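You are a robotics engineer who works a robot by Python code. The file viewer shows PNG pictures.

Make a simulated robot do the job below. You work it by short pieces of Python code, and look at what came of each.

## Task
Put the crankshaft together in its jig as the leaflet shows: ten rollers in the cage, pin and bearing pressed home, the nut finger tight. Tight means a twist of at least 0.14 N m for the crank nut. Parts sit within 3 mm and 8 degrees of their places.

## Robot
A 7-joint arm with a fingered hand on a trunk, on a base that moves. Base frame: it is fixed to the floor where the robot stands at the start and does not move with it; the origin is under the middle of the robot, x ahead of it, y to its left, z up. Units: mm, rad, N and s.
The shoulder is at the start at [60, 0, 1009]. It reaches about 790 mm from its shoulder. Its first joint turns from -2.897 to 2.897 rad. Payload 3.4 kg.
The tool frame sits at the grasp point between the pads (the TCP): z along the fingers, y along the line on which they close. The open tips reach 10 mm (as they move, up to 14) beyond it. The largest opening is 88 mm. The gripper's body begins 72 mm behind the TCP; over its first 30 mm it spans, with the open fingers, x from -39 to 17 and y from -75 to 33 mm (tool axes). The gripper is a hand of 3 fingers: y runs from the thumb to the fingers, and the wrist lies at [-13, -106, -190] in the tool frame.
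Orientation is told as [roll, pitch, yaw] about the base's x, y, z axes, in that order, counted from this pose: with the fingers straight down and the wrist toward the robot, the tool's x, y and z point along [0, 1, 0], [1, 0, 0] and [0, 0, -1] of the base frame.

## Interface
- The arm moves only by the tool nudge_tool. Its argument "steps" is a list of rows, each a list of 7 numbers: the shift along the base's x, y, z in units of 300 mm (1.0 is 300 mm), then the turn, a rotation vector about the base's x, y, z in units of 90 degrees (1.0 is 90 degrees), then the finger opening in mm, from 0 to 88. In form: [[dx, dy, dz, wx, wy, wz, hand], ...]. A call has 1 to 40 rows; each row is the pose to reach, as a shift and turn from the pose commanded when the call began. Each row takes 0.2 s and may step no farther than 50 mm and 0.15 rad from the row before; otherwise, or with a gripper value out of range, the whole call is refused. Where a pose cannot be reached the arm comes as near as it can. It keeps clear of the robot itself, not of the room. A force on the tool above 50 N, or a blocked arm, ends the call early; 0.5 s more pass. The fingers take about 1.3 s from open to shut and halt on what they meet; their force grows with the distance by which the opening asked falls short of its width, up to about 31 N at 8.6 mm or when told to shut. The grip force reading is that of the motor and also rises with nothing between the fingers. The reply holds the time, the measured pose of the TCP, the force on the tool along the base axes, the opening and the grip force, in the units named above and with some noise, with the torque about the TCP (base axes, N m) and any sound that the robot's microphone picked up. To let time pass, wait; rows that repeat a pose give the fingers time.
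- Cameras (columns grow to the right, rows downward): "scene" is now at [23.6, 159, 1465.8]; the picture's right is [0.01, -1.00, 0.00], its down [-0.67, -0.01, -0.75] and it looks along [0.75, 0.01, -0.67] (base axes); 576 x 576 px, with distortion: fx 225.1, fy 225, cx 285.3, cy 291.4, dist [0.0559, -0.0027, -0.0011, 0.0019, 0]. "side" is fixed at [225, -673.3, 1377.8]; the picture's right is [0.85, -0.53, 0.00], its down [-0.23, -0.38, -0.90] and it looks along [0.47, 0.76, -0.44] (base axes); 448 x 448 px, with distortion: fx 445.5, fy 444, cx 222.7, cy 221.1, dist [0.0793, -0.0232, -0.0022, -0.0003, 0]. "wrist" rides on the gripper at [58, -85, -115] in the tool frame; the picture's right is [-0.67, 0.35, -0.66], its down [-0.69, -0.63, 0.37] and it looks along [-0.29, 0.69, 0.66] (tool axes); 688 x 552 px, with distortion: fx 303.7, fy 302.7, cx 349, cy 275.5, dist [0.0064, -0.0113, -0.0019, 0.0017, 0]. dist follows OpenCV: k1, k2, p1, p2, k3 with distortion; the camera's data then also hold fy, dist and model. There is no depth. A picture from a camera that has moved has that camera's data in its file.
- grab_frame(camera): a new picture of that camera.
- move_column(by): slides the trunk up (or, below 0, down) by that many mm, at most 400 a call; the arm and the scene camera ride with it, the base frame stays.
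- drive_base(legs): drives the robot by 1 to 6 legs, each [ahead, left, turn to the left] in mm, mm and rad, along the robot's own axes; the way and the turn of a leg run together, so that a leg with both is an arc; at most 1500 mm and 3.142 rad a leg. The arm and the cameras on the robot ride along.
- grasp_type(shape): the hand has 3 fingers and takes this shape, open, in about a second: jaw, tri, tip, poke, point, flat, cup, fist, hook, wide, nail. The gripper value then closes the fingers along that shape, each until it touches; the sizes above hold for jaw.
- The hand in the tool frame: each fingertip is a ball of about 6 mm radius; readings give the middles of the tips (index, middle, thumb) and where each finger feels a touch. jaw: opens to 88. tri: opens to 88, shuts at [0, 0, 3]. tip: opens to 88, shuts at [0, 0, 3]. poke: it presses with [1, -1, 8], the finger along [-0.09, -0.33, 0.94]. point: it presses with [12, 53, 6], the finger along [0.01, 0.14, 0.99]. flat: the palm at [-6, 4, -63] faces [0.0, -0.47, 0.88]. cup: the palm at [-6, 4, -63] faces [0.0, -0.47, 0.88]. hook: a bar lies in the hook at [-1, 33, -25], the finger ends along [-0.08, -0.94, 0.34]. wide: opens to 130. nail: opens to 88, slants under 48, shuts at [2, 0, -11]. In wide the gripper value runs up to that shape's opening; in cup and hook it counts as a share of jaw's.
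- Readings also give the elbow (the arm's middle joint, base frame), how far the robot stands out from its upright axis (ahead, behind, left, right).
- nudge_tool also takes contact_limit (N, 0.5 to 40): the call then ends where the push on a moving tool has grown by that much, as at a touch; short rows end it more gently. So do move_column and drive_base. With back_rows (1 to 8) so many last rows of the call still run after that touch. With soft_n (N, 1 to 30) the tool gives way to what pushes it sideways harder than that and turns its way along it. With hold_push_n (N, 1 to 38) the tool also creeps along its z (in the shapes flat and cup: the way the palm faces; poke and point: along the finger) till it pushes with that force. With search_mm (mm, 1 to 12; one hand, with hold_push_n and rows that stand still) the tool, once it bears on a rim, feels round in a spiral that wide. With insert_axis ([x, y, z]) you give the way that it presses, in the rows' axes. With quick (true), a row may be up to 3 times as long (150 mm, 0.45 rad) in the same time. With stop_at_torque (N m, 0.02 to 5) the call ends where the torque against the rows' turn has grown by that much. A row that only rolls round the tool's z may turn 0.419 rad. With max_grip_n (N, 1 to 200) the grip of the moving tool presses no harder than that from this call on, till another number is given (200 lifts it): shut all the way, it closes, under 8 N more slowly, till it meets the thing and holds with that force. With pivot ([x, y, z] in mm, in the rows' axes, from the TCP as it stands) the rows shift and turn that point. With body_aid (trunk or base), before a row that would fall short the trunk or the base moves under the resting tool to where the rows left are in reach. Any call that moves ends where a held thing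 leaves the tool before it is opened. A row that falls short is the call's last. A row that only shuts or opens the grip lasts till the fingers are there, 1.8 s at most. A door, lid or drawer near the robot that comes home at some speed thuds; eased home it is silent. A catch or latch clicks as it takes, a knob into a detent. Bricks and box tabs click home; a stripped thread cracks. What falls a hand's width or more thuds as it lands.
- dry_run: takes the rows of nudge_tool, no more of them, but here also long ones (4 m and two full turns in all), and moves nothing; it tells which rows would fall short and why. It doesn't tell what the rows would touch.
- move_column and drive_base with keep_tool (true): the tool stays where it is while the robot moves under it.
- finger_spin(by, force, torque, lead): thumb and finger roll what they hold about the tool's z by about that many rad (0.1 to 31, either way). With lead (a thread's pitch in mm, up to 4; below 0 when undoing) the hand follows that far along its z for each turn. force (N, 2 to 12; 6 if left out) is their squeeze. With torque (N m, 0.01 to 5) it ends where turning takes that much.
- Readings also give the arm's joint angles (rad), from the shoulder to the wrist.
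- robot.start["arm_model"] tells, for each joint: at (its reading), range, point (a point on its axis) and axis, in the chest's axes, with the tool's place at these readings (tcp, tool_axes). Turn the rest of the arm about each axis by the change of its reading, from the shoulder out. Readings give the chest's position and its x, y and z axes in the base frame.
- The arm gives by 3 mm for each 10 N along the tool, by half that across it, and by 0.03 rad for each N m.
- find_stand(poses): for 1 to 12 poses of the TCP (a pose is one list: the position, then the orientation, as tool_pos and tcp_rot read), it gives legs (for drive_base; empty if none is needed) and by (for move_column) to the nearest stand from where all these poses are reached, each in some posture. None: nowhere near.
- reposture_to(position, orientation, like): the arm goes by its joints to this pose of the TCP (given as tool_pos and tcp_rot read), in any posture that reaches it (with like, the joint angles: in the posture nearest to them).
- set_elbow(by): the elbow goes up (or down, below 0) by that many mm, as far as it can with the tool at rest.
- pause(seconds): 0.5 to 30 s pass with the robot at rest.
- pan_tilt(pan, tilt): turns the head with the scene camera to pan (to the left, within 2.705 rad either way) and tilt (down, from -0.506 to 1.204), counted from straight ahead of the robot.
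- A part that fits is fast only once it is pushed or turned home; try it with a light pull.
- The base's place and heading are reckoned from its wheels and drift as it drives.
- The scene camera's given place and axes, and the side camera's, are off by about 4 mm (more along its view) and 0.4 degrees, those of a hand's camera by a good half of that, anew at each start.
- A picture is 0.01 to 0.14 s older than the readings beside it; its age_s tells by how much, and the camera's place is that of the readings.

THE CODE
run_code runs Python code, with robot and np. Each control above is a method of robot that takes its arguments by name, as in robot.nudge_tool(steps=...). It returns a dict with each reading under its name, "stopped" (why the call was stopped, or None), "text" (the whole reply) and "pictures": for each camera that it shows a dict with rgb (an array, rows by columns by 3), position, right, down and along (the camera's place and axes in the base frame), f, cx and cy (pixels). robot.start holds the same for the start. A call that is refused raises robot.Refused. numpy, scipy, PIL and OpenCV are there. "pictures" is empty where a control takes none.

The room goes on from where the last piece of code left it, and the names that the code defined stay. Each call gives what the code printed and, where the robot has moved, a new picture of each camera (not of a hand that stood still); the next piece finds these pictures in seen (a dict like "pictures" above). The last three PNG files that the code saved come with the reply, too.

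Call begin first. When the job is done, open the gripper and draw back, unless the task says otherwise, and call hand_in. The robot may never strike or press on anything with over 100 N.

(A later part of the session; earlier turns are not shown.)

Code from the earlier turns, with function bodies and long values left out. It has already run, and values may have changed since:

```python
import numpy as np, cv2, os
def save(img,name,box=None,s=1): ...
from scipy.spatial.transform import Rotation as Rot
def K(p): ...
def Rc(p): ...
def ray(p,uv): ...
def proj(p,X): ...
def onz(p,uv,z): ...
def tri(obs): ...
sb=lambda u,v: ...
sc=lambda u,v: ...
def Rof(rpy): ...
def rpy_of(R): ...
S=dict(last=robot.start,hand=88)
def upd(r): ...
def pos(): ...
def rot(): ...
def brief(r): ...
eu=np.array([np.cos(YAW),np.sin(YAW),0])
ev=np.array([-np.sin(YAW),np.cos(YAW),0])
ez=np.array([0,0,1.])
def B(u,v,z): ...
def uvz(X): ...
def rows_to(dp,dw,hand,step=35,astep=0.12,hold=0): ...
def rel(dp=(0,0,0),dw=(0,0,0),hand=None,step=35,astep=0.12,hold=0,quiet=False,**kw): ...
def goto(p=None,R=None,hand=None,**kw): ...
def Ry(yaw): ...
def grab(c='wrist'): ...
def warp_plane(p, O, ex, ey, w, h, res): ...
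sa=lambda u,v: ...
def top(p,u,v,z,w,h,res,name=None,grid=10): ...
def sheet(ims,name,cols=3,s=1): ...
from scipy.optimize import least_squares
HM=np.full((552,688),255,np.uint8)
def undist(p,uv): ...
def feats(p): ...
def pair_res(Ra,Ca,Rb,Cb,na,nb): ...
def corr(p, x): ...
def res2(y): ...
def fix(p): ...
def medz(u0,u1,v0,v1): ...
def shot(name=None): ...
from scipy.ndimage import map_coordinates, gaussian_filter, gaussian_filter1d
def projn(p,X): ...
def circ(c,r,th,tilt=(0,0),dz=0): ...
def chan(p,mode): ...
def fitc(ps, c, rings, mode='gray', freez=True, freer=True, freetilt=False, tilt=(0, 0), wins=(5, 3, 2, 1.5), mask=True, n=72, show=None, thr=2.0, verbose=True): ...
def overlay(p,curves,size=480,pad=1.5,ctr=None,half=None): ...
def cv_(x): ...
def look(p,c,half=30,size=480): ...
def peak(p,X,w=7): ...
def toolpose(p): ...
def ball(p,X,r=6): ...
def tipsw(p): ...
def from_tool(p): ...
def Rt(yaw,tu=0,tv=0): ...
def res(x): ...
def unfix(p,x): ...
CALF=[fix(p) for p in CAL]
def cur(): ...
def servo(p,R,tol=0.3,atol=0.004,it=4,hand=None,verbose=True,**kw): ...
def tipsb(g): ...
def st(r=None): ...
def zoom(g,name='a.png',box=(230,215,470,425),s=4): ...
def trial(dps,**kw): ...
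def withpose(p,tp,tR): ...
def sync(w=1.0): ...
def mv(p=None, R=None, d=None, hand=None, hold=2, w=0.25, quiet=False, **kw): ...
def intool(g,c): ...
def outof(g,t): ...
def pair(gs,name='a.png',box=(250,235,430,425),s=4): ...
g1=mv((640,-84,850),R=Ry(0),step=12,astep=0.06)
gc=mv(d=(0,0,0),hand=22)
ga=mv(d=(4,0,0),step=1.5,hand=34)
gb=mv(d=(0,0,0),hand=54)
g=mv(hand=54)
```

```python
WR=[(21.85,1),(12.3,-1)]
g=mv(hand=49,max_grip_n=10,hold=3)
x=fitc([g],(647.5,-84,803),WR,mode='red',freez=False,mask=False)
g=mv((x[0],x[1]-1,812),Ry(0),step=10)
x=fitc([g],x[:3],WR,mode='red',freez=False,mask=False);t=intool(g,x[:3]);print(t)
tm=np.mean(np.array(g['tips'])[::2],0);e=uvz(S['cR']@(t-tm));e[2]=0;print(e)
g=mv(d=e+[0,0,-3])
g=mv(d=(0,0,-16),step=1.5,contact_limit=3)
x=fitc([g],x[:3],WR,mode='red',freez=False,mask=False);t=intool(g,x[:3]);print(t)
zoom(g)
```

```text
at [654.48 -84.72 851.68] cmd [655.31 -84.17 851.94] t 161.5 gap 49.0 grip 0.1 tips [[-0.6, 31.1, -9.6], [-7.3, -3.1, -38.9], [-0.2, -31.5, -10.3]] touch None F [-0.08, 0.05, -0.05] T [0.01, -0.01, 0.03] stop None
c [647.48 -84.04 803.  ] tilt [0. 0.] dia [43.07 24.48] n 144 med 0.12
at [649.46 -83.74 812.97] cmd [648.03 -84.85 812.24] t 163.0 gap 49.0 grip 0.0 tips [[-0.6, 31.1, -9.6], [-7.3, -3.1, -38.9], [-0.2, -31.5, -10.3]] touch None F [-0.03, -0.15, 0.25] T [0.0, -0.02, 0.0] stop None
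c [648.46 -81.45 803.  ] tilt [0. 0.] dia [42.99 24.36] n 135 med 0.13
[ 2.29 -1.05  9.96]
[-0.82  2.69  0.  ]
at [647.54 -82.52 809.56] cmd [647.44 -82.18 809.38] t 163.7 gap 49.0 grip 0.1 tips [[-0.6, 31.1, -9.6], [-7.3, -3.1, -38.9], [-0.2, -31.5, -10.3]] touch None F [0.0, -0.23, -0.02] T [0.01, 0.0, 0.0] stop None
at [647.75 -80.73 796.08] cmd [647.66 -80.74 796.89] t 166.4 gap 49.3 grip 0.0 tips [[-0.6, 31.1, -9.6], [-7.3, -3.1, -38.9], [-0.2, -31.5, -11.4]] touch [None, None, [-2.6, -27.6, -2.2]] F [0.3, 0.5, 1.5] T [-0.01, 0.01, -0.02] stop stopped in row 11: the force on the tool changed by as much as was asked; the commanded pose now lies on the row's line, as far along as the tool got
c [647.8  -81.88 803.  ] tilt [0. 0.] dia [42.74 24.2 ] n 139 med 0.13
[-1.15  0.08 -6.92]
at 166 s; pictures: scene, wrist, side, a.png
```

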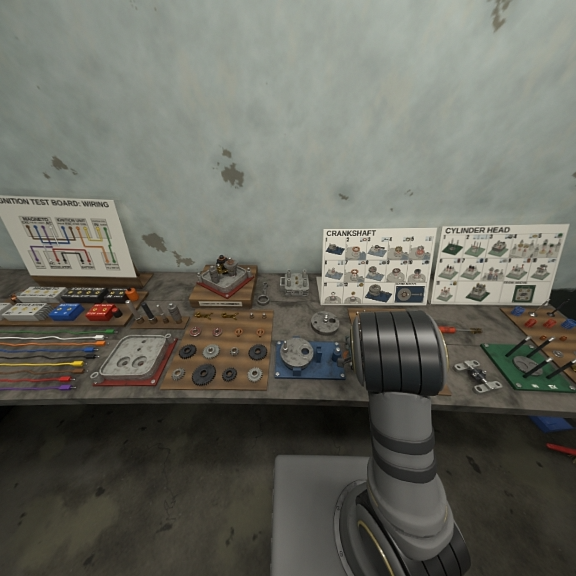

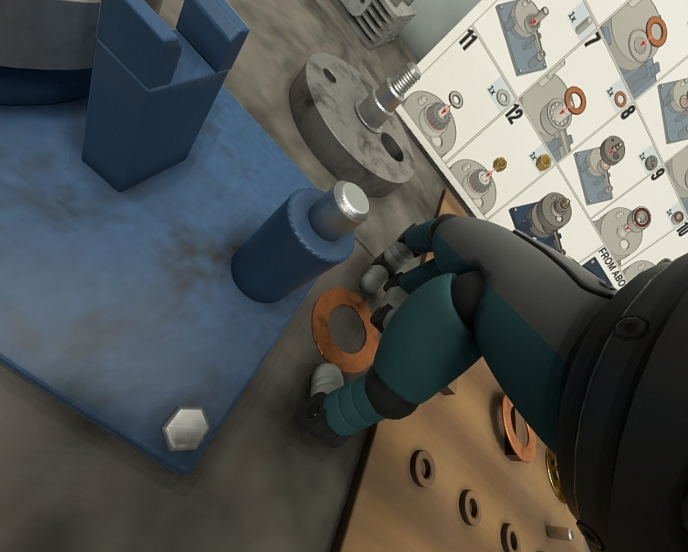

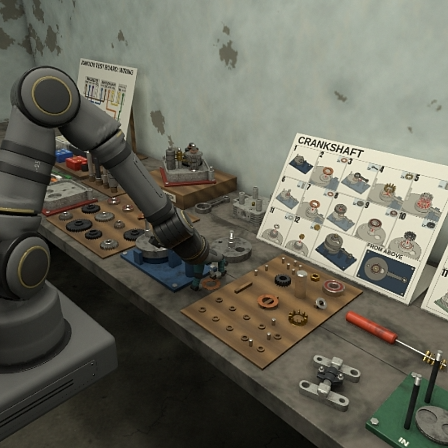

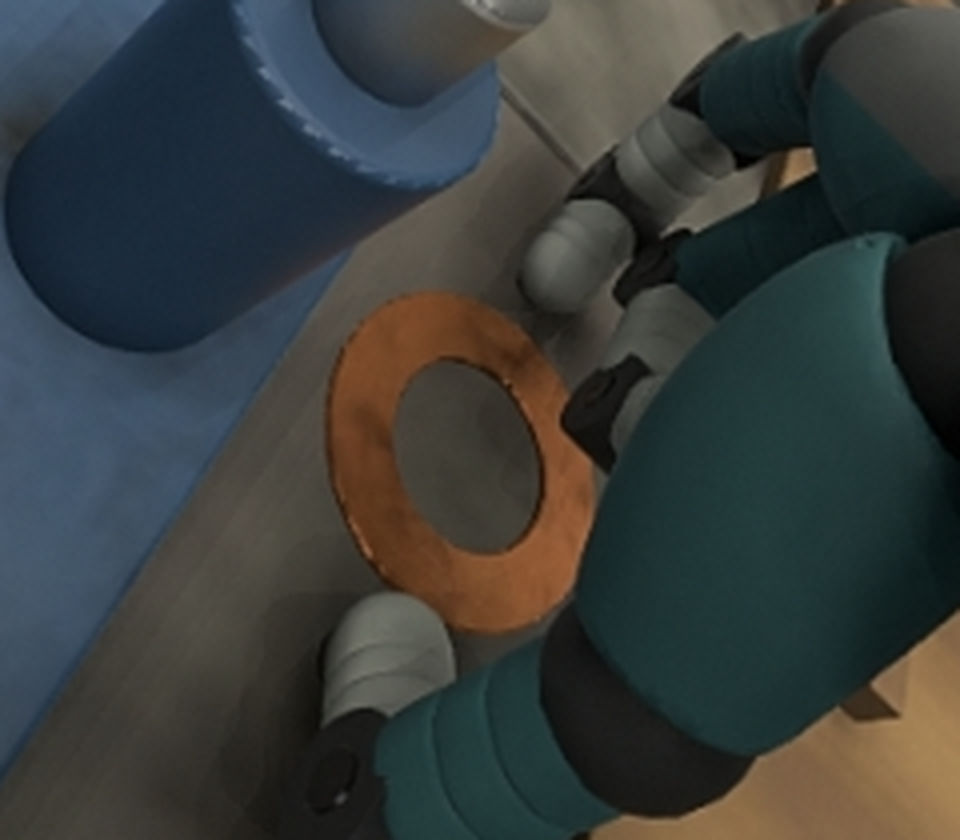

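```python
x=fitc([g],x[:3],WR,mode='red',freer=False,mask=False);t=intool(g,x[:3]);print(t)
e=uvz(S['cR']@(t-np.array([0.3,0,0])));e[2]=0;print(e)
g=mv(d=e+[0,0,2.5])
x=fitc([g],x[:3],WR,mode='red',freer=False,mask=False);t=intool(g,x[:3]);print(t)
g=mv(d=(0,0,-6),step=1,contact_limit=3)
x=fitc([g],x[:3],WR,mode='red',freer=False,mask=False);t=intool(g,x[:3]);print(t)
```

```text
c [649.63 -83.16 800.68] tilt [0. 0.] dia [43.7 24.6] n 138 med 0.13
[-2.42  1.91 -4.59]
[ 1.88 -2.73  0.  ]
at [648.78 -83.66 798.76] cmd [649.5  -83.63 799.3 ] t 167.0 gap 49.3 grip 0.1 tips [[-0.6, 31.1, -9.6], [-7.3, -3.1, -38.9], [0.5, -32.3, -11.3]] touch None F [0.13, 0.13, 0.35] T [0.0, 0.01, -0.01] stop None
c [649.24 -82.2  800.69] tilt [0. 0.] dia [43.7 24.6] n 139 med 0.13
[ 1.47  0.46 -1.93]
at [648.73 -84.92 797.71] cmd [648.79 -85.06 797.39] t 168.5 gap 49.3 grip 0.1 tips [[-0.6, 31.1, -9.6], [-7.3, -3.1, -38.9], [-0.1, -30.7, -10.8]] touch [None, None, [-3.0, -26.8, -3.3]] F [-0.7, 0.1, 0.2] T [-0.02, 0.01, 0.0] stop stopped in row 5: the force on the tool changed by as much as was asked; the commanded pose now lies on the row's line, as far along as the tool got
c [649.92 -83.78 802.3 ] tilt [0. 0.] dia [43.7 24.6] n 140 med 0.13
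[ 1.14  1.19 -4.59]
at 169 s; pictures: scene, wrist, side
```

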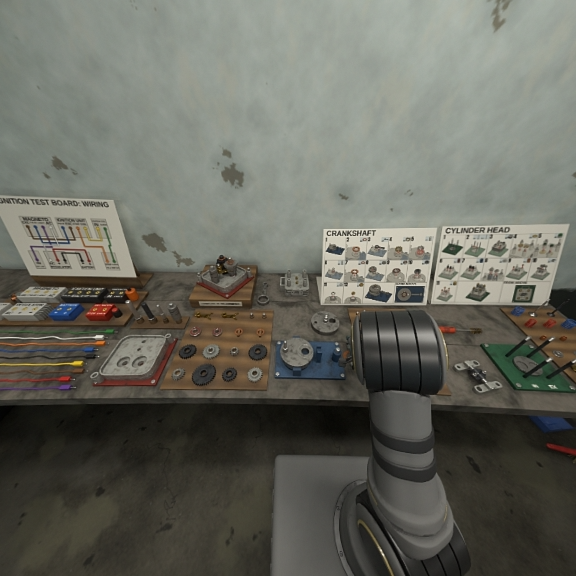

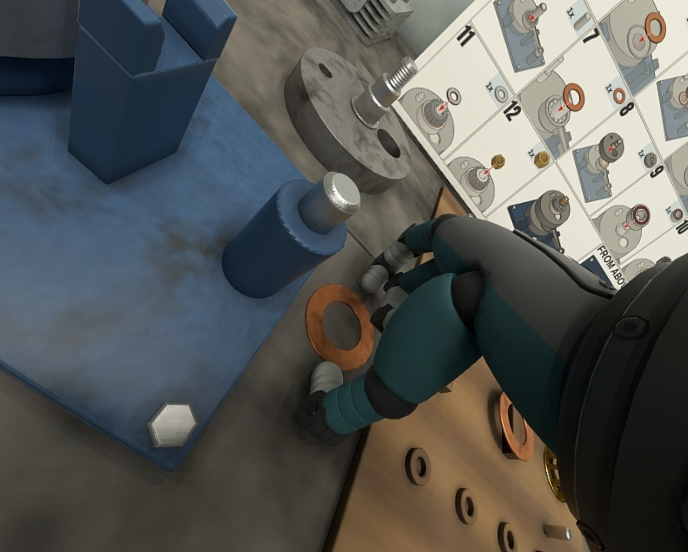

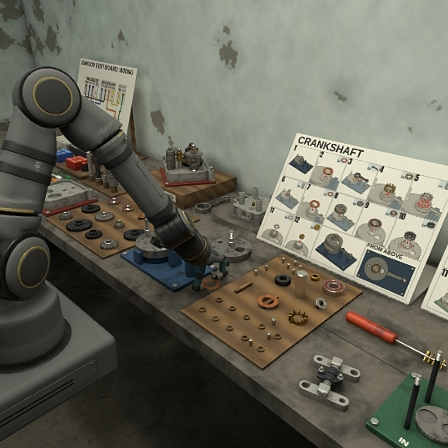

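```python
g=mv(hold=3,hold_push_n=3)
g0=mv(hand=0,max_grip_n=5,hold_push_n=3,hold=3)
x=fitc([g0],x[:3],WR,mode='red',freer=False,freetilt=True,mask=False);t=intool(g0,x[:3]);print(t)
if S['last']['finger_gap']>30:
    g=mv(d=(0,0,16),step=6)
    x=fitc([g],outof(g,t),WR,mode='red',freer=False,freetilt=True,mask=False);t=intool(g,x[:3]);print(t)
pair([g0,g])
```

```text
at [648.9  -84.6  797.54] cmd [648.95 -84.76 797.2 ] t 169.6 gap 48.9 grip 0.1 tips [[-0.6, 31.1, -9.6], [-7.3, -3.1, -38.9], [-0.9, -31.6, -10.6]] touch [[3.5, 29.1, -3.2], None, [-4.4, -27.8, -3.2]] F [0.05, 0.3, 2.82] T [-0.04, 0.08, 0.01] stop None
at [647.73 -84.01 796.31] cmd [647.76 -84.42 796.11] t 171.0 gap 36.8 grip 5.1 tips [[1.5, 24.3, -9.7], [-7.6, -3.2, -43.0], [1.0, -26.5, -10.8]] touch [[-0.1, 21.2, -4.0], None, [-0.3, -22.6, -4.7]] F [0.03, -0.63, 2.31] T [0.02, 0.05, 0.01] stop None
c [647.62 -82.44 801.5 ] tilt [-0.24 -0.07] dia [43.7 24.6] n 136 med 0.14
[ 1.57 -0.1  -5.18]
at [649.2  -84.81 811.99] cmd [648.08 -84.68 812.01] t 172.2 gap 36.7 grip 4.9 tips [[1.5, 24.3, -9.7], [-7.0, -3.3, -47.3], [1.0, -26.5, -10.8]] touch [[-0.2, 20.8, -4.7], None, [-1.1, -23.3, -4.9]] F [0.19, 0.15, 0.16] T [0.0, -0.02, 0.02] stop None
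c [649.06 -83.43 816.93] tilt [-1.63  0.04] dia [43.7 24.6] n 136 med 0.14
[ 1.36 -0.13 -4.94]
at 172 s; pictures: scene, wrist, side, a.png
```

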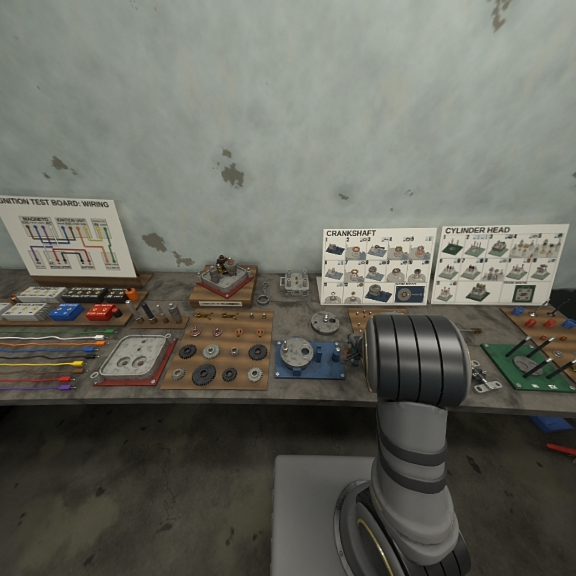

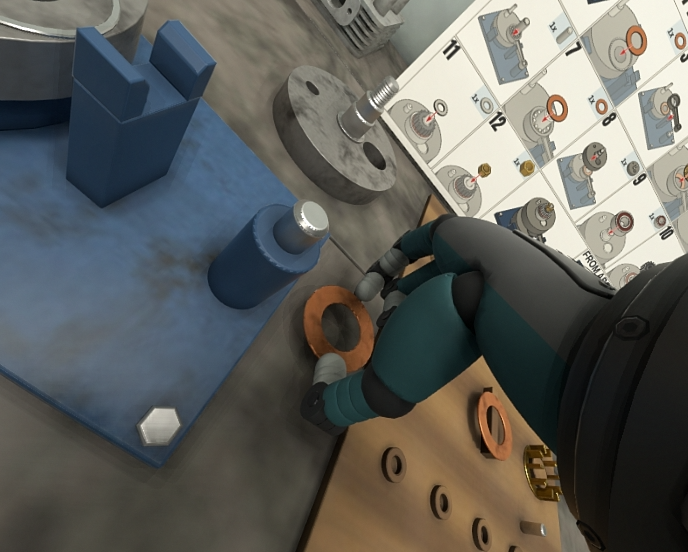

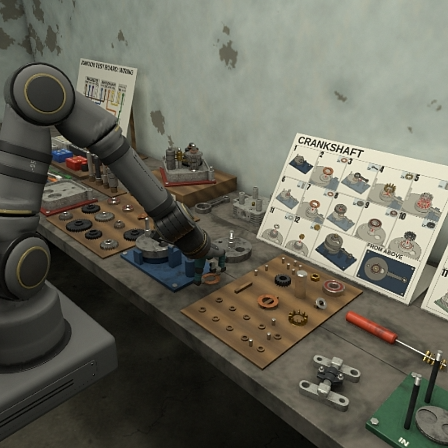

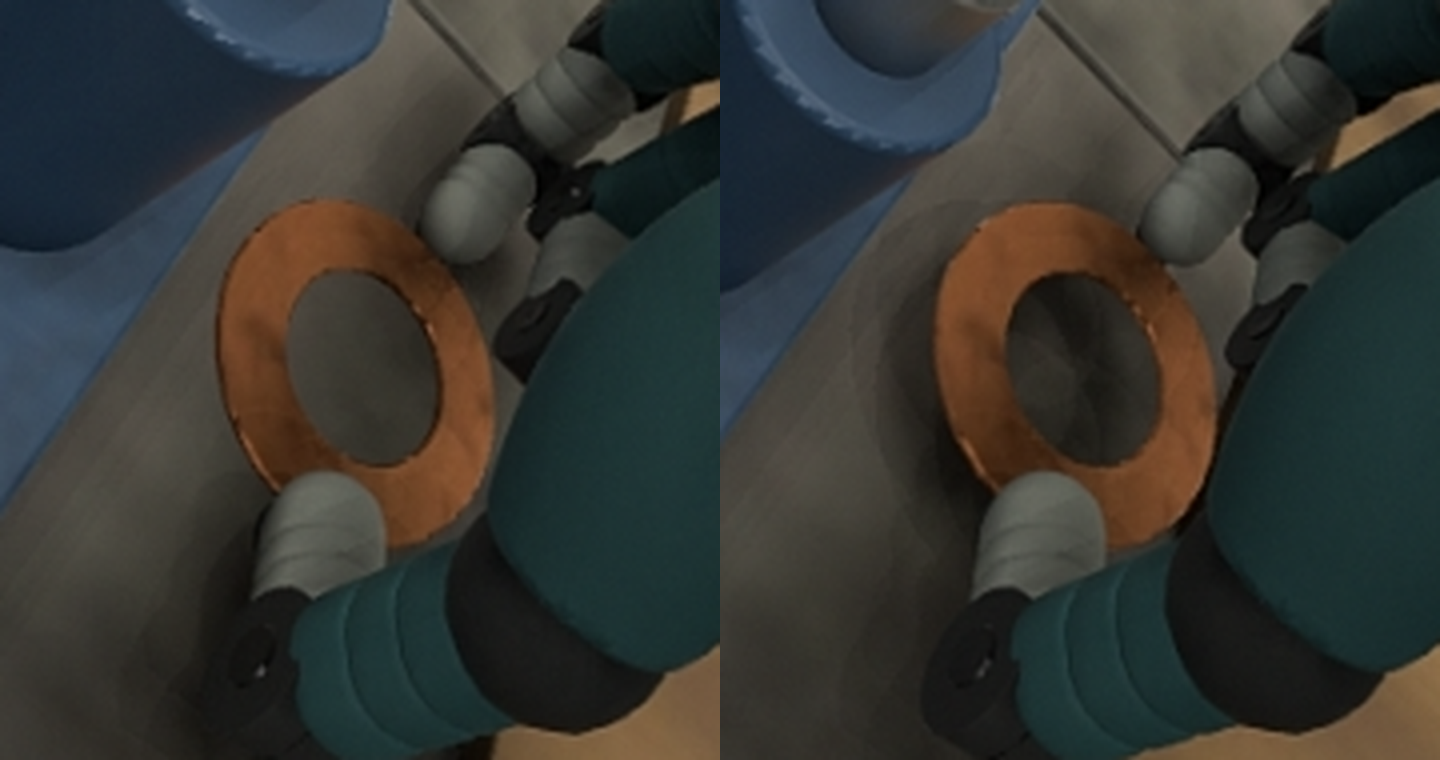

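```python
HC=np.array([634.2,67.4,850.9]);ZW=850.9
def shifted(p,d,w=None):
    q=dict(p);q['position']=p['position']+B(*d)
    if w is not None:
        Rw=Rot.from_rotvec(B(*w)).as_matrix();R=Rc(p)@Rw.T;q['right'],q['down'],q['along']=R
        c=B(*HC);q['position']=c+Rw@(q['position']-c)
    return q
uu,vv=np.meshgrid(np.arange(580,690,0.5),np.arange(40,150,0.5),indexing='ij')
GX=uu[...,None]*eu+vv[...,None]*ev+ZW*ez
def samp(im,p,X):
    q=projn(p,X).astype(np.float32);return cv2.remap(im,q[...,0],q[...,1],cv2.INTER_LINEAR,borderValue=0)
def hp(a,m,s1=1.2,s2=10):
    m=m.astype(np.float32);f=lambda s:gaussian_filter(a*m,s)/np.maximum(gaussian_filter(m,s),1e-3)
    return f(s1)-f(s2)
def postmask(p,c,r,z0,z1):
    # pixels on the web plane hidden by an upright cylinder
    C=uvz(p['position']);m=np.ones(uu.shape,bool)
    for z in np.linspace(z0,z1,30):
        k=(C[2]-ZW)/(C[2]-z);cc=C[:2]+(np.array(c)-C[:2])*k
        m&=np.hypot(uu-cc[0],vv-cc[1])>r*k+1.5
    return m
xo=fitc(CALF,(634.5,94,ZW),[(51.5,1,0,'near')],mode='R',freez=False)
WC=xo[:2];GP=np.array([635.3,130.0])
def webmask(p,rin=27,z1=ZW+1):
    return (np.hypot(uu-WC[0],vv-WC[1])<49.5)&postmask(p,GP,8.5,ZW,900)&postmask(p,HC[:2],rin,ZW,z1)
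def handmask(p):
    a=p['rgb'].astype(int);m=HM.copy()
    for X in tipsw(p)[::2]:
        q=projn(p,X);cv2.line(m,(int(q[0]),int(q[1])),(430,300),0,60)
    return m
acc=0;wt=0
for p in [CALF[i] for i in (0,1,2,3,5,6,7,8,9)]:
    x_=fitc([p],HC,[(12.4,-1)],freez=False,verbose=False);q=shifted(p,[HC[0]-x_[0],HC[1]-x_[1],0])
    m=webmask(q,26)&(samp(HM,q,GX)>250);a=np.log(samp(chan(q,'gray'),q,GX)+5)
    acc=acc+hp(a,m)*m;wt=wt+m
REF=acc/np.maximum(wt,1);REFM=wt>=3
def reg(p,rin=27,z1=ZW+1,extra=None,verbose=True,dz=True):
    im=np.log(gaussian_filter(chan(p,'gray'),0.6)+5);hm=handmask(p)
    m=webmask(p,rin,z1)&REFM&(samp(hm,p,GX)>250)
    if extra is not None: m&=extra(p)
    m=cv2.erode(m.astype(np.uint8),np.ones((5,5)))>0
    ref=hp(REF,m,0.3)
    def f(y):
        a=hp(samp(im,shifted(p,y[:3],[0,0,y[3]/1000]),GX),m)
        return np.r_[(a-ref*y[4])[m][::3]/0.02/4,y[2]/0.7,y[3]/2.]
    y=np.array([0,0,0,0,1.])
    def jac(y):
        f0=f(y);return np.stack([(f(y+np.eye(5)[i]*h)-f(y-np.eye(5)[i]*h))/2/h for i,h in enumerate([.25,.25,.3,3,.1])],1)
    so=least_squares(f,y,jac=jac,loss='soft_l1',f_scale=0.3,max_nfev=12);y=so.x
    q=shifted(p,y[:3],[0,0,y[3]/1000]);a=hp(samp(im,q,GX),m)
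    cc=np.corrcoef(a[m],ref[m])[0,1]
    if verbose: print('reg',y,'n',m.sum(),'corr %.2f'%cc)
    q['cc']=cc;return q
for p in CALF[3:7]:
    q=reg(p);fitc([q],HC,[(12.4,-1)],freez=False)
TW=t.copy()
g=mv(d=(0,0,75),step=12)
g=mv((634.3,66,887),step=20)
g=mv(d=(0,0,-30),step=8)
q=reg(g,30,ZW+14)
x=fitc([q],outof(q,TW),WR,mode='red',freer=False,freetilt=True,mask=False);print(intool(q,x[:3]),x[:3]-HC)
zoom(g)
```

```text
c [634.56  94.14 850.9 ] tilt [0. 0.] dia [102.63] n 309 med 0.38
reg [ 0.05 -0.09  0.46  0.44  1.08] n 17218 corr 0.95
c [634.34  67.3  850.9 ] tilt [0. 0.] dia [24.9] n 72 med 0.12
reg [ 1.1  -0.43  0.   -0.98  1.1 ] n 17049 corr 0.96
c [634.23  67.32 850.9 ] tilt [0. 0.] dia [24.7] n 72 med 0.12
reg [ 0.33  0.27 -0.24 -0.27  1.09] n 16478 corr 0.97
c [634.2   67.56 850.9 ] tilt [0. 0.] dia [24.77] n 72 med 0.12
reg [ 0.53 -0.69 -0.14  0.7   1.07] n 15637 corr 0.97
c [634.19  67.62 850.9 ] tilt [0. 0.] dia [24.76] n 72 med 0.12
at [648.3  -83.54 888.44] cmd [648.1  -84.56 887.29] t 174.1 gap 36.5 grip 5.2 tips [[1.5, 24.3, -9.7], [-7.0, -3.3, -47.3], [1.0, -26.5, -10.8]] touch [[0.9, 21.7, -3.9], None, [-0.8, -22.9, -5.5]] F [-0.34, 0.13, -0.04] T [0.0, 0.02, 0.04] stop None
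at [633.9   65.84 885.2 ] cmd [634.13  65.98 886.59] t 176.2 gap 36.5 grip 4.9 tips [[1.6, 22.7, -9.6], [-7.0, -3.3, -47.3], [1.0, -26.5, -10.8]] touch [[1.1, 20.4, -3.5], None, [-0.1, -22.9, -5.1]] F [-0.28, 0.08, -0.28] T [0.01, 0.03, -0.02] stop None
at [634.07  66.37 855.43] cmd [634.22  66.13 856.46] t 177.7 gap 36.5 grip 4.9 tips [[1.6, 22.7, -9.6], [-8.0, -2.5, -47.7], [-0.1, -26.3, -11.3]] touch [[1.7, 20.1, -4.8], None, [0.3, -23.1, -4.6]] F [0.31, 0.28, -0.39] T [-0.01, 0.01, -0.03] stop None
reg [ 0.51  0.02  1.75 -2.23  1.13] n 12528 corr 0.96
c [634.23  68.22 862.37] tilt [-2.8   0.51] dia [43.7 24.6] n 137 med 0.13
[ 1.81 -0.39 -5.19] [ 0.03  0.82 11.47]
at 178 s; pictures: scene, wrist, side, a.png
```

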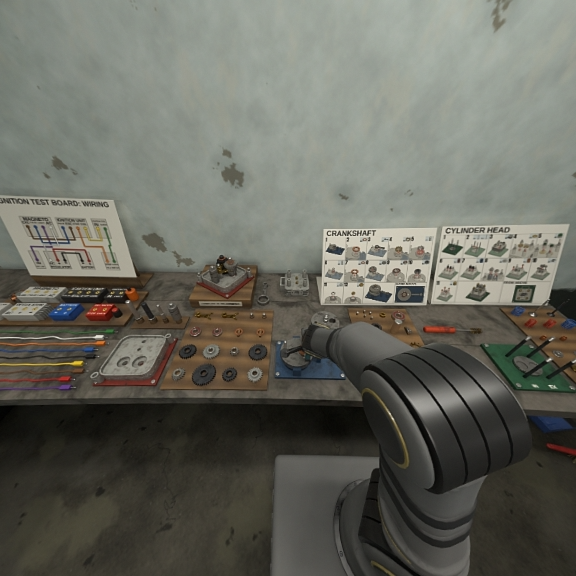

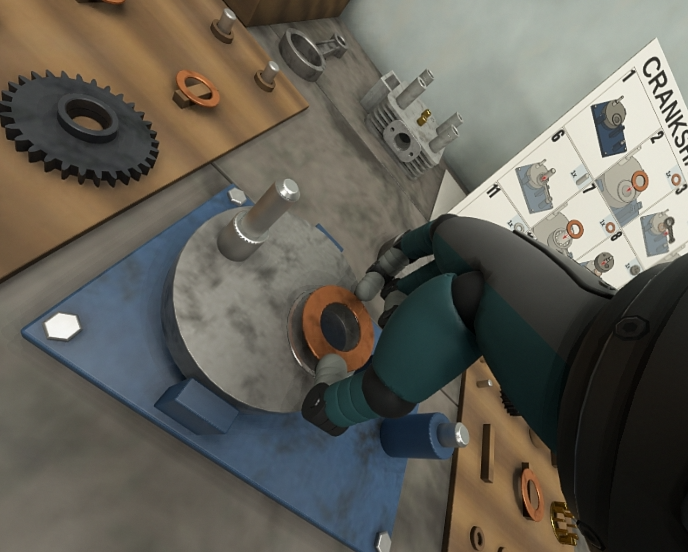

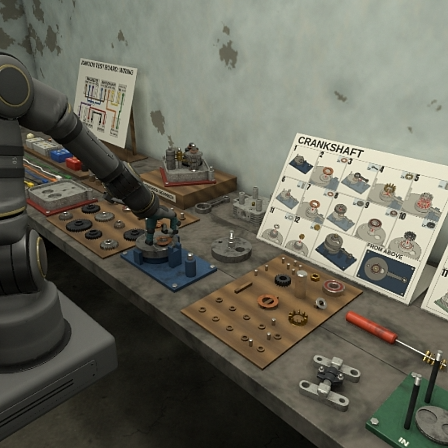

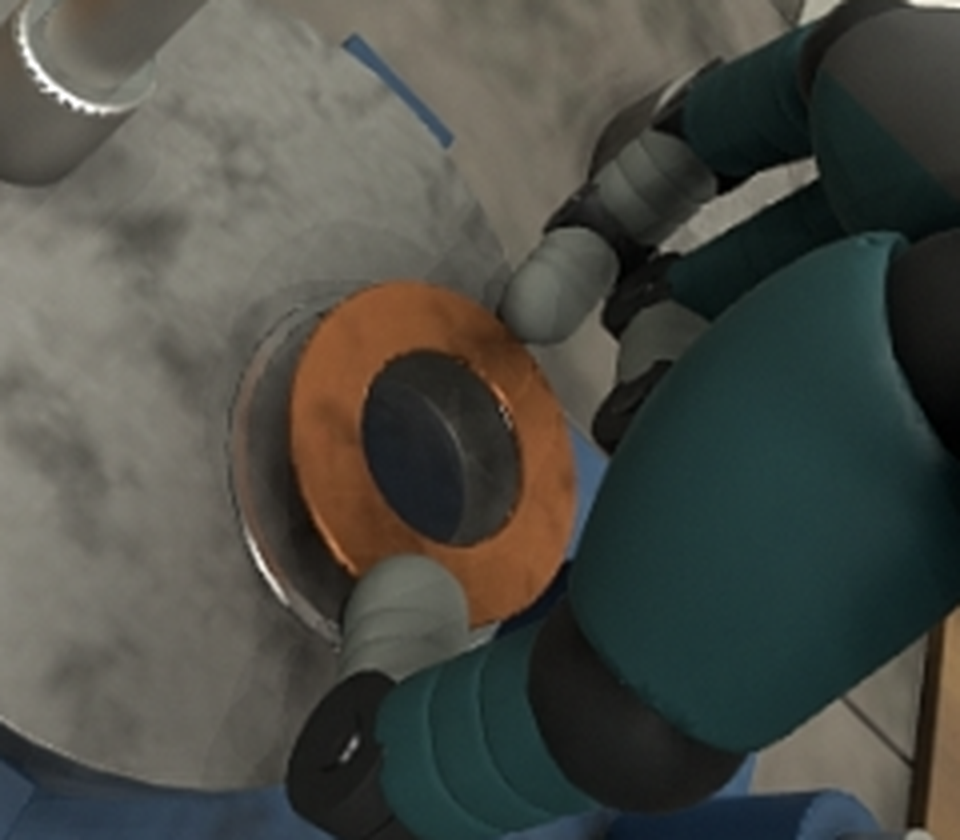

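```python
def wmeas(g,rin=30,z1=ZW+8):
    q=reg(g,rin,z1)
    x=fitc([q],outof(q,TW),WR,mode='red',freer=False,freetilt=True,mask=False,verbose=False);print('washer off',x[:3]-HC,'tilt',np.degrees(x[3:5]),'in tool',intool(q,x[:3]));return x[:3]-HC
g=mv(d=(0,-0.8,-6.5),step=3);e=wmeas(g)
for i in range(4):
    if np.hypot(*e[:2])<0.45: break
    g=mv(d=(-e[0],-e[1],0),quiet=True);e=wmeas(g)
g=mv(d=(0,0,-6),step=1,contact_limit=1.5);e=wmeas(g)
zoom(g)
```

```text
at [634.23  65.39 848.86] cmd [634.11  65.21 849.96] t 178.8 gap 36.7 grip 5.0 tips [[1.6, 22.7, -9.6], [-8.0, -2.5, -47.7], [-0.1, -26.3, -11.3]] touch [[1.1, 21.4, -5.1], None, [0.3, -22.6, -4.7]] F [-0.34, 0.01, -0.08] T [0.01, 0.02, 0.0] stop None
reg [-0.27 -0.45  1.74 -1.46  1.13] n 12457 corr 0.95
washer off [-0.51 -0.71  4.73] tilt [-2.72  0.08] in tool [ 1.75 -0.3  -5.03]
reg [ 0.21 -0.19 -0.21 -0.74  1.14] n 12463 corr 0.96
washer off [0.23 0.17 4.49] tilt [-2.88  0.03] in tool [ 1.72 -0.25 -5.  ]
at [634.9   65.2  845.68] cmd [635.33  65.39 846.33] t 181.1 gap 37.2 grip 4.7 tips [[0.9, 22.8, -10.9], [-8.0, -2.5, -47.7], [-0.1, -26.3, -11.3]] touch [[2.0, 21.4, -5.1], None, [0.9, -22.7, -5.2]] F [-1.5, -0.9, 0.1] T [0.0, -0.05, -0.01] stop stopped in row 5: the force on the tool changed by as much as was asked; the commanded pose now lies on the row's line, as far along as the tool got
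reg [0.39 0.35 1.84 0.15 1.14] n 12302 corr 0.95
washer off [ 0.84 -0.12  1.77] tilt [-1.91 -0.31] in tool [ 1.73 -0.29 -5.14]
at 181 s; pictures: scene, wrist, side, a.png
```

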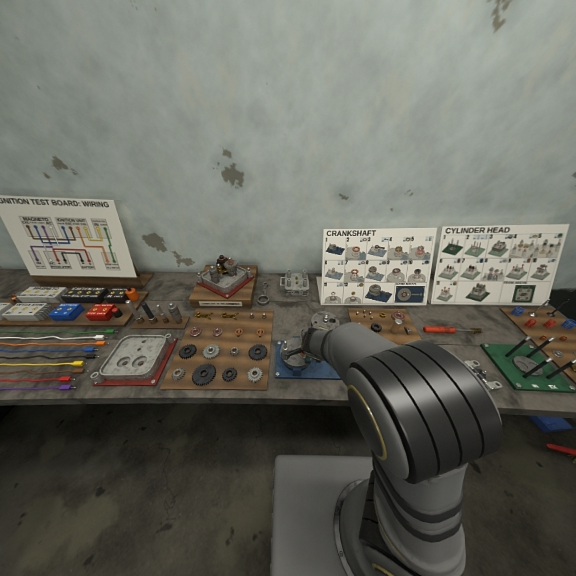

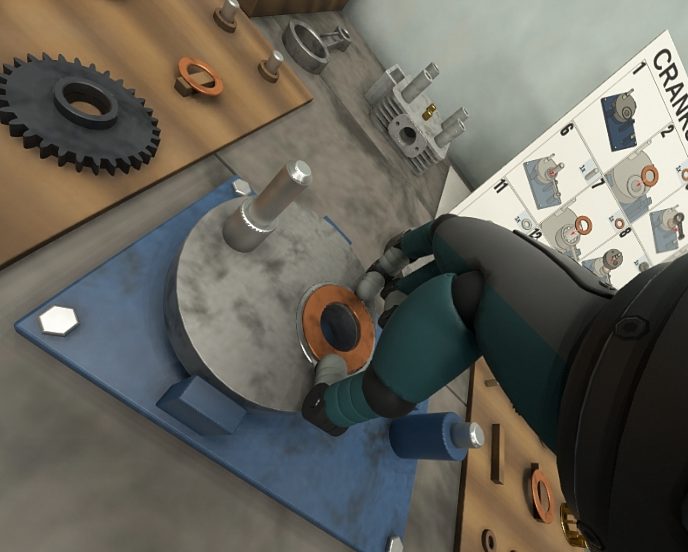

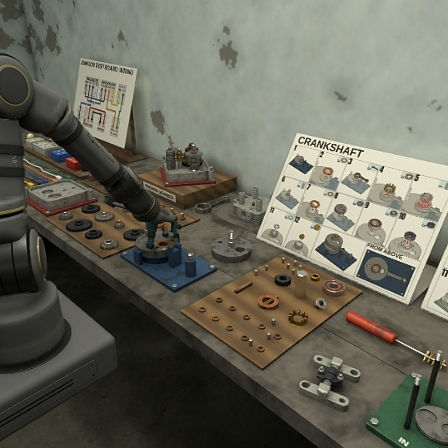

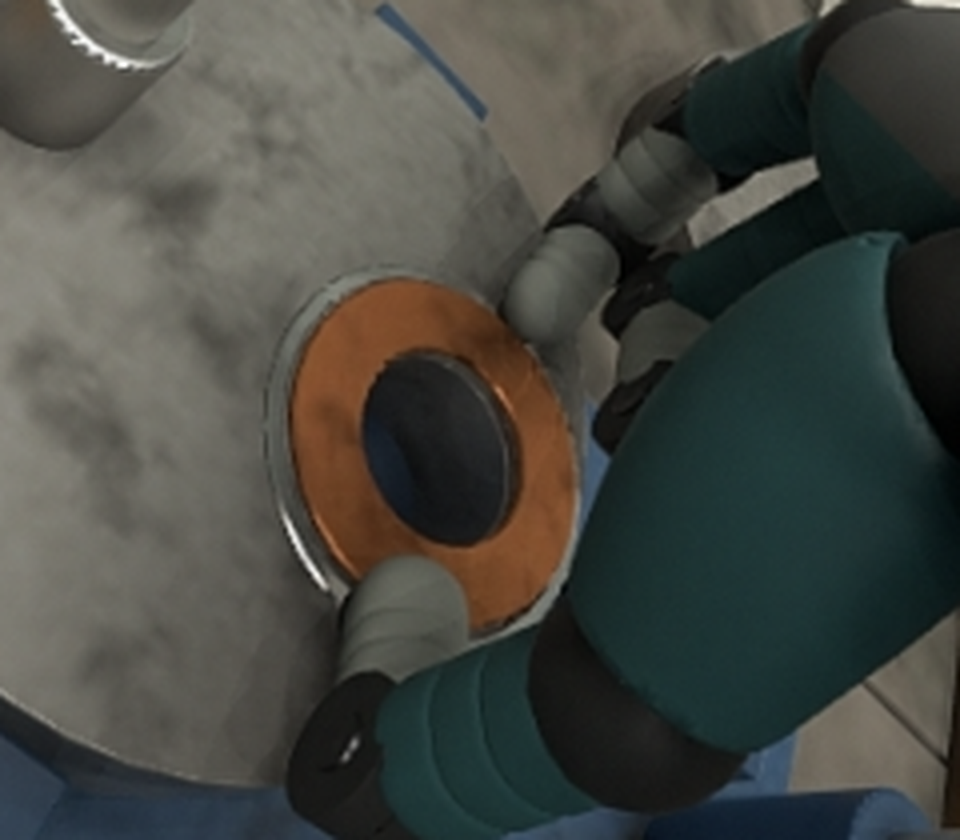

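```python
g=mv(d=(-0.9,0,0.3));e=wmeas(g)
g=mv(hand=46,hold=3);e=wmeas(g)
g=mv(d=(0,0,25),step=6)
g=mv((665,30,915),Ry(0.4))
q=reg(g,26,ZW+2)
x=fitc([q],HC+[0,0,1.2],WR,mode='red',freez=False,mask=False);print(x[:3]-HC)
top(q,*HC,70,70,12,'a.png')
```

```text
at [634.24  65.44 845.94] cmd [634.52  65.31 846.57] t 181.7 gap 37.2 grip 4.8 tips [[0.7, 24.2, -11.2], [-8.0, -2.5, -47.7], [-0.1, -26.3, -11.3]] touch [[1.4, 21.2, -4.8], None, [0.3, -22.6, -4.6]] F [0.21, 0.4, 1.46] T [-0.03, 0.02, 0.02] stop None
reg [-0.31 -0.08  1.4  -2.06  1.14] n 12278 corr 0.95
washer off [-0.35 -0.39  1.51] tilt [-1.9  -0.23] in tool [ 1.65 -0.11 -5.07]
at [634.41  65.18 845.77] cmd [634.63  65.19 846.49] t 183.4 gap 46.0 grip 0.1 tips [[0.1, 29.0, -10.8], [-8.0, -3.7, -40.3], [-0.4, -30.3, -11.5]] touch None F [-0.05, 0.25, 0.77] T [0.0, 0.03, 0.0] stop None
reg [-0.34 -0.    1.39 -1.99  1.13] n 12300 corr 0.95
washer off [-0.21 -0.17  1.02] tilt [-0.08  0.03] in tool [ 2.05 -0.11 -4.76]
at [633.89  64.77 872.46] cmd [634.48  65.15 871.74] t 185.0 gap 46.0 grip 0.2 tips [[0.1, 29.0, -10.8], [-8.0, -3.7, -40.3], [-0.4, -30.3, -11.5]] touch None F [0.0, -0.21, -0.13] T [-0.01, 0.01, -0.02] stop None
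at [663.7   31.9  916.35] cmd [664.78  30.44 915.44] t 186.3 gap 46.2 grip 0.1 tips [[0.1, 29.0, -10.8], [-8.0, -3.7, -40.3], [-0.4, -30.3, -11.5]] touch None F [-0.57, 0.57, 0.63] T [0.02, -0.02, 0.0] stop None
reg [ 1.11  0.04  0.51 -0.88  1.12] n 17438 corr 0.96
c [633.98  67.22 852.1 ] tilt [0. 0.] dia [43.4  24.66] n 144 med 0.12
[-0.22 -0.18  1.2 ]
at 186 s; pictures: scene, wrist, side, a.png
```

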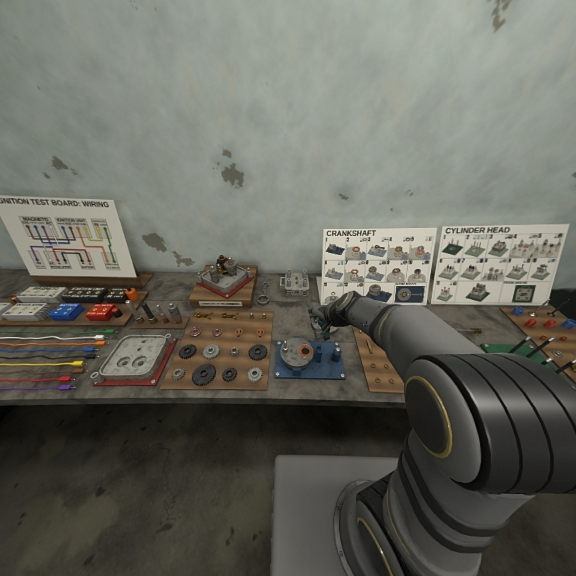

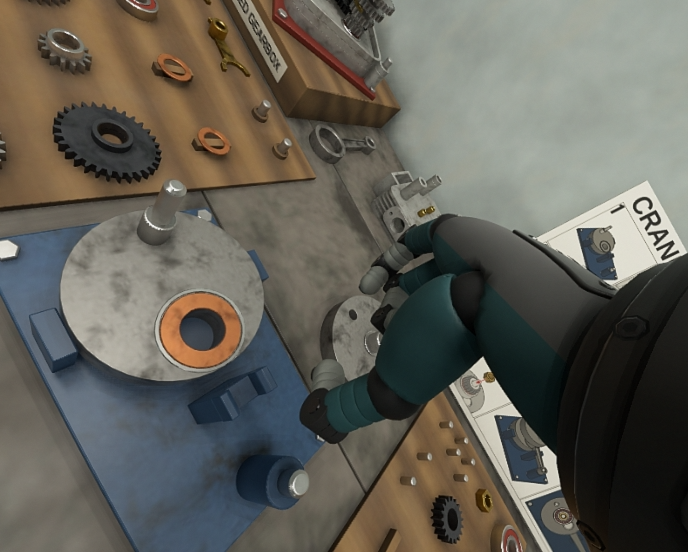

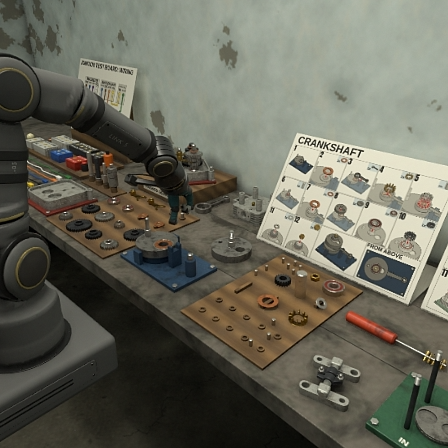

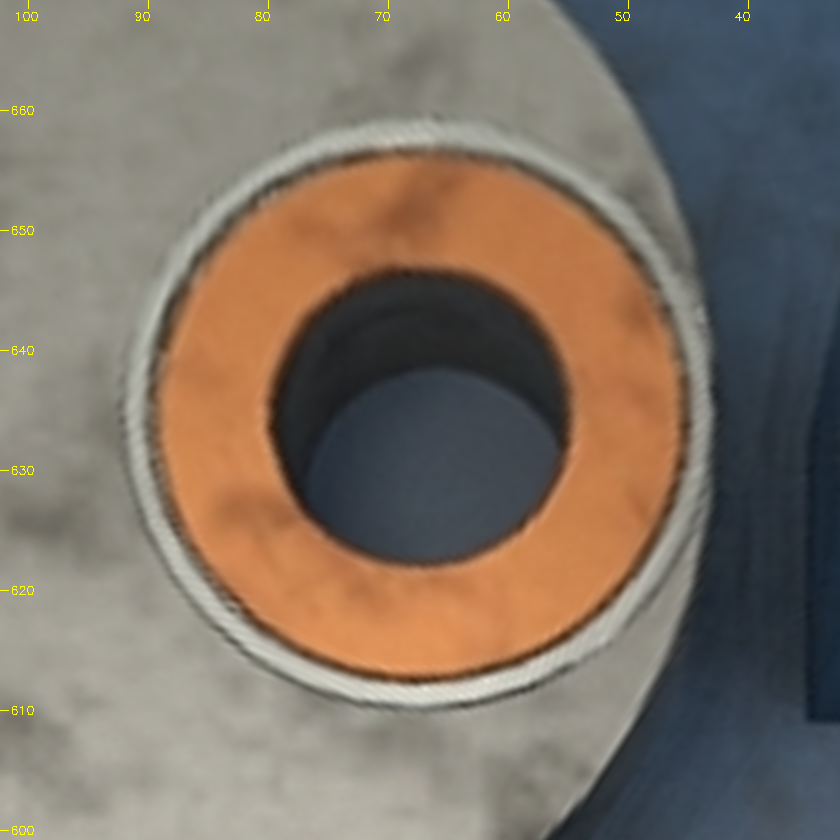

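```python
CR=[reg(p,verbose=False) for p in CALF]
xp=fitc([CR[i] for i in (1,2,4,8,9,5)],(633,-32,866),[(4.4,1)],mode='blue',show='b.png',wins=(8,5,3,2))
upd(robot.grasp_type(shape='jaw'));S['hand']=60
RV=[]
for c,yw in [((800,120,940),0.2),((850,130,930),0.1),((830,190,930),0.0)]:
    RV.append(mv(c,Ry(yw),hand=60,max_grip_n=20))
sheet([top(RV[0],940,210,812,240,240,3,grid=20),top(RV[1],940,210,812,240,240,3,grid=20)],'a.png',2)
sheet([top(CR[i],634,10,856,110,70,7) for i in (3,2,9,8)],'c.png',2)
```

```text
c [633.45 -32.15 866.35] tilt [0. 0.] dia [9.87] n 391 med 0.22
at [799.41 121.5  940.13] cmd [799.89 120.31 940.19] t 188.9 gap 62.1 grip 0.1 tips [[4.7, 35.4, 2.5], [-8.9, 36.1, 2.5], [0.1, -37.6, 3.0]] touch None F [0.8, 0.39, 0.52] T [0.0, 0.0, 0.0] stop None
at [848.82 131.83 930.11] cmd [849.84 130.32 930.01] t 189.9 gap 62.1 grip 0.0 tips [[4.7, 35.4, 2.5], [-8.9, 36.1, 2.5], [0.1, -37.6, 3.0]] touch None F [0.29, 0.47, 0.07] T [0.03, -0.01, 0.04] stop None
at [827.37 190.6  930.05] cmd [829.43 190.11 930.05] t 190.7 gap 62.1 grip 0.0 tips [[4.7, 35.4, 2.5], [-8.9, 36.1, 2.5], [0.1, -37.6, 3.0]] touch None F [-0.21, -0.25, 0.46] T [0.01, 0.01, 0.0] stop None
at 191 s; pictures: scene, wrist, side, b.png, a.png, c.png
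```

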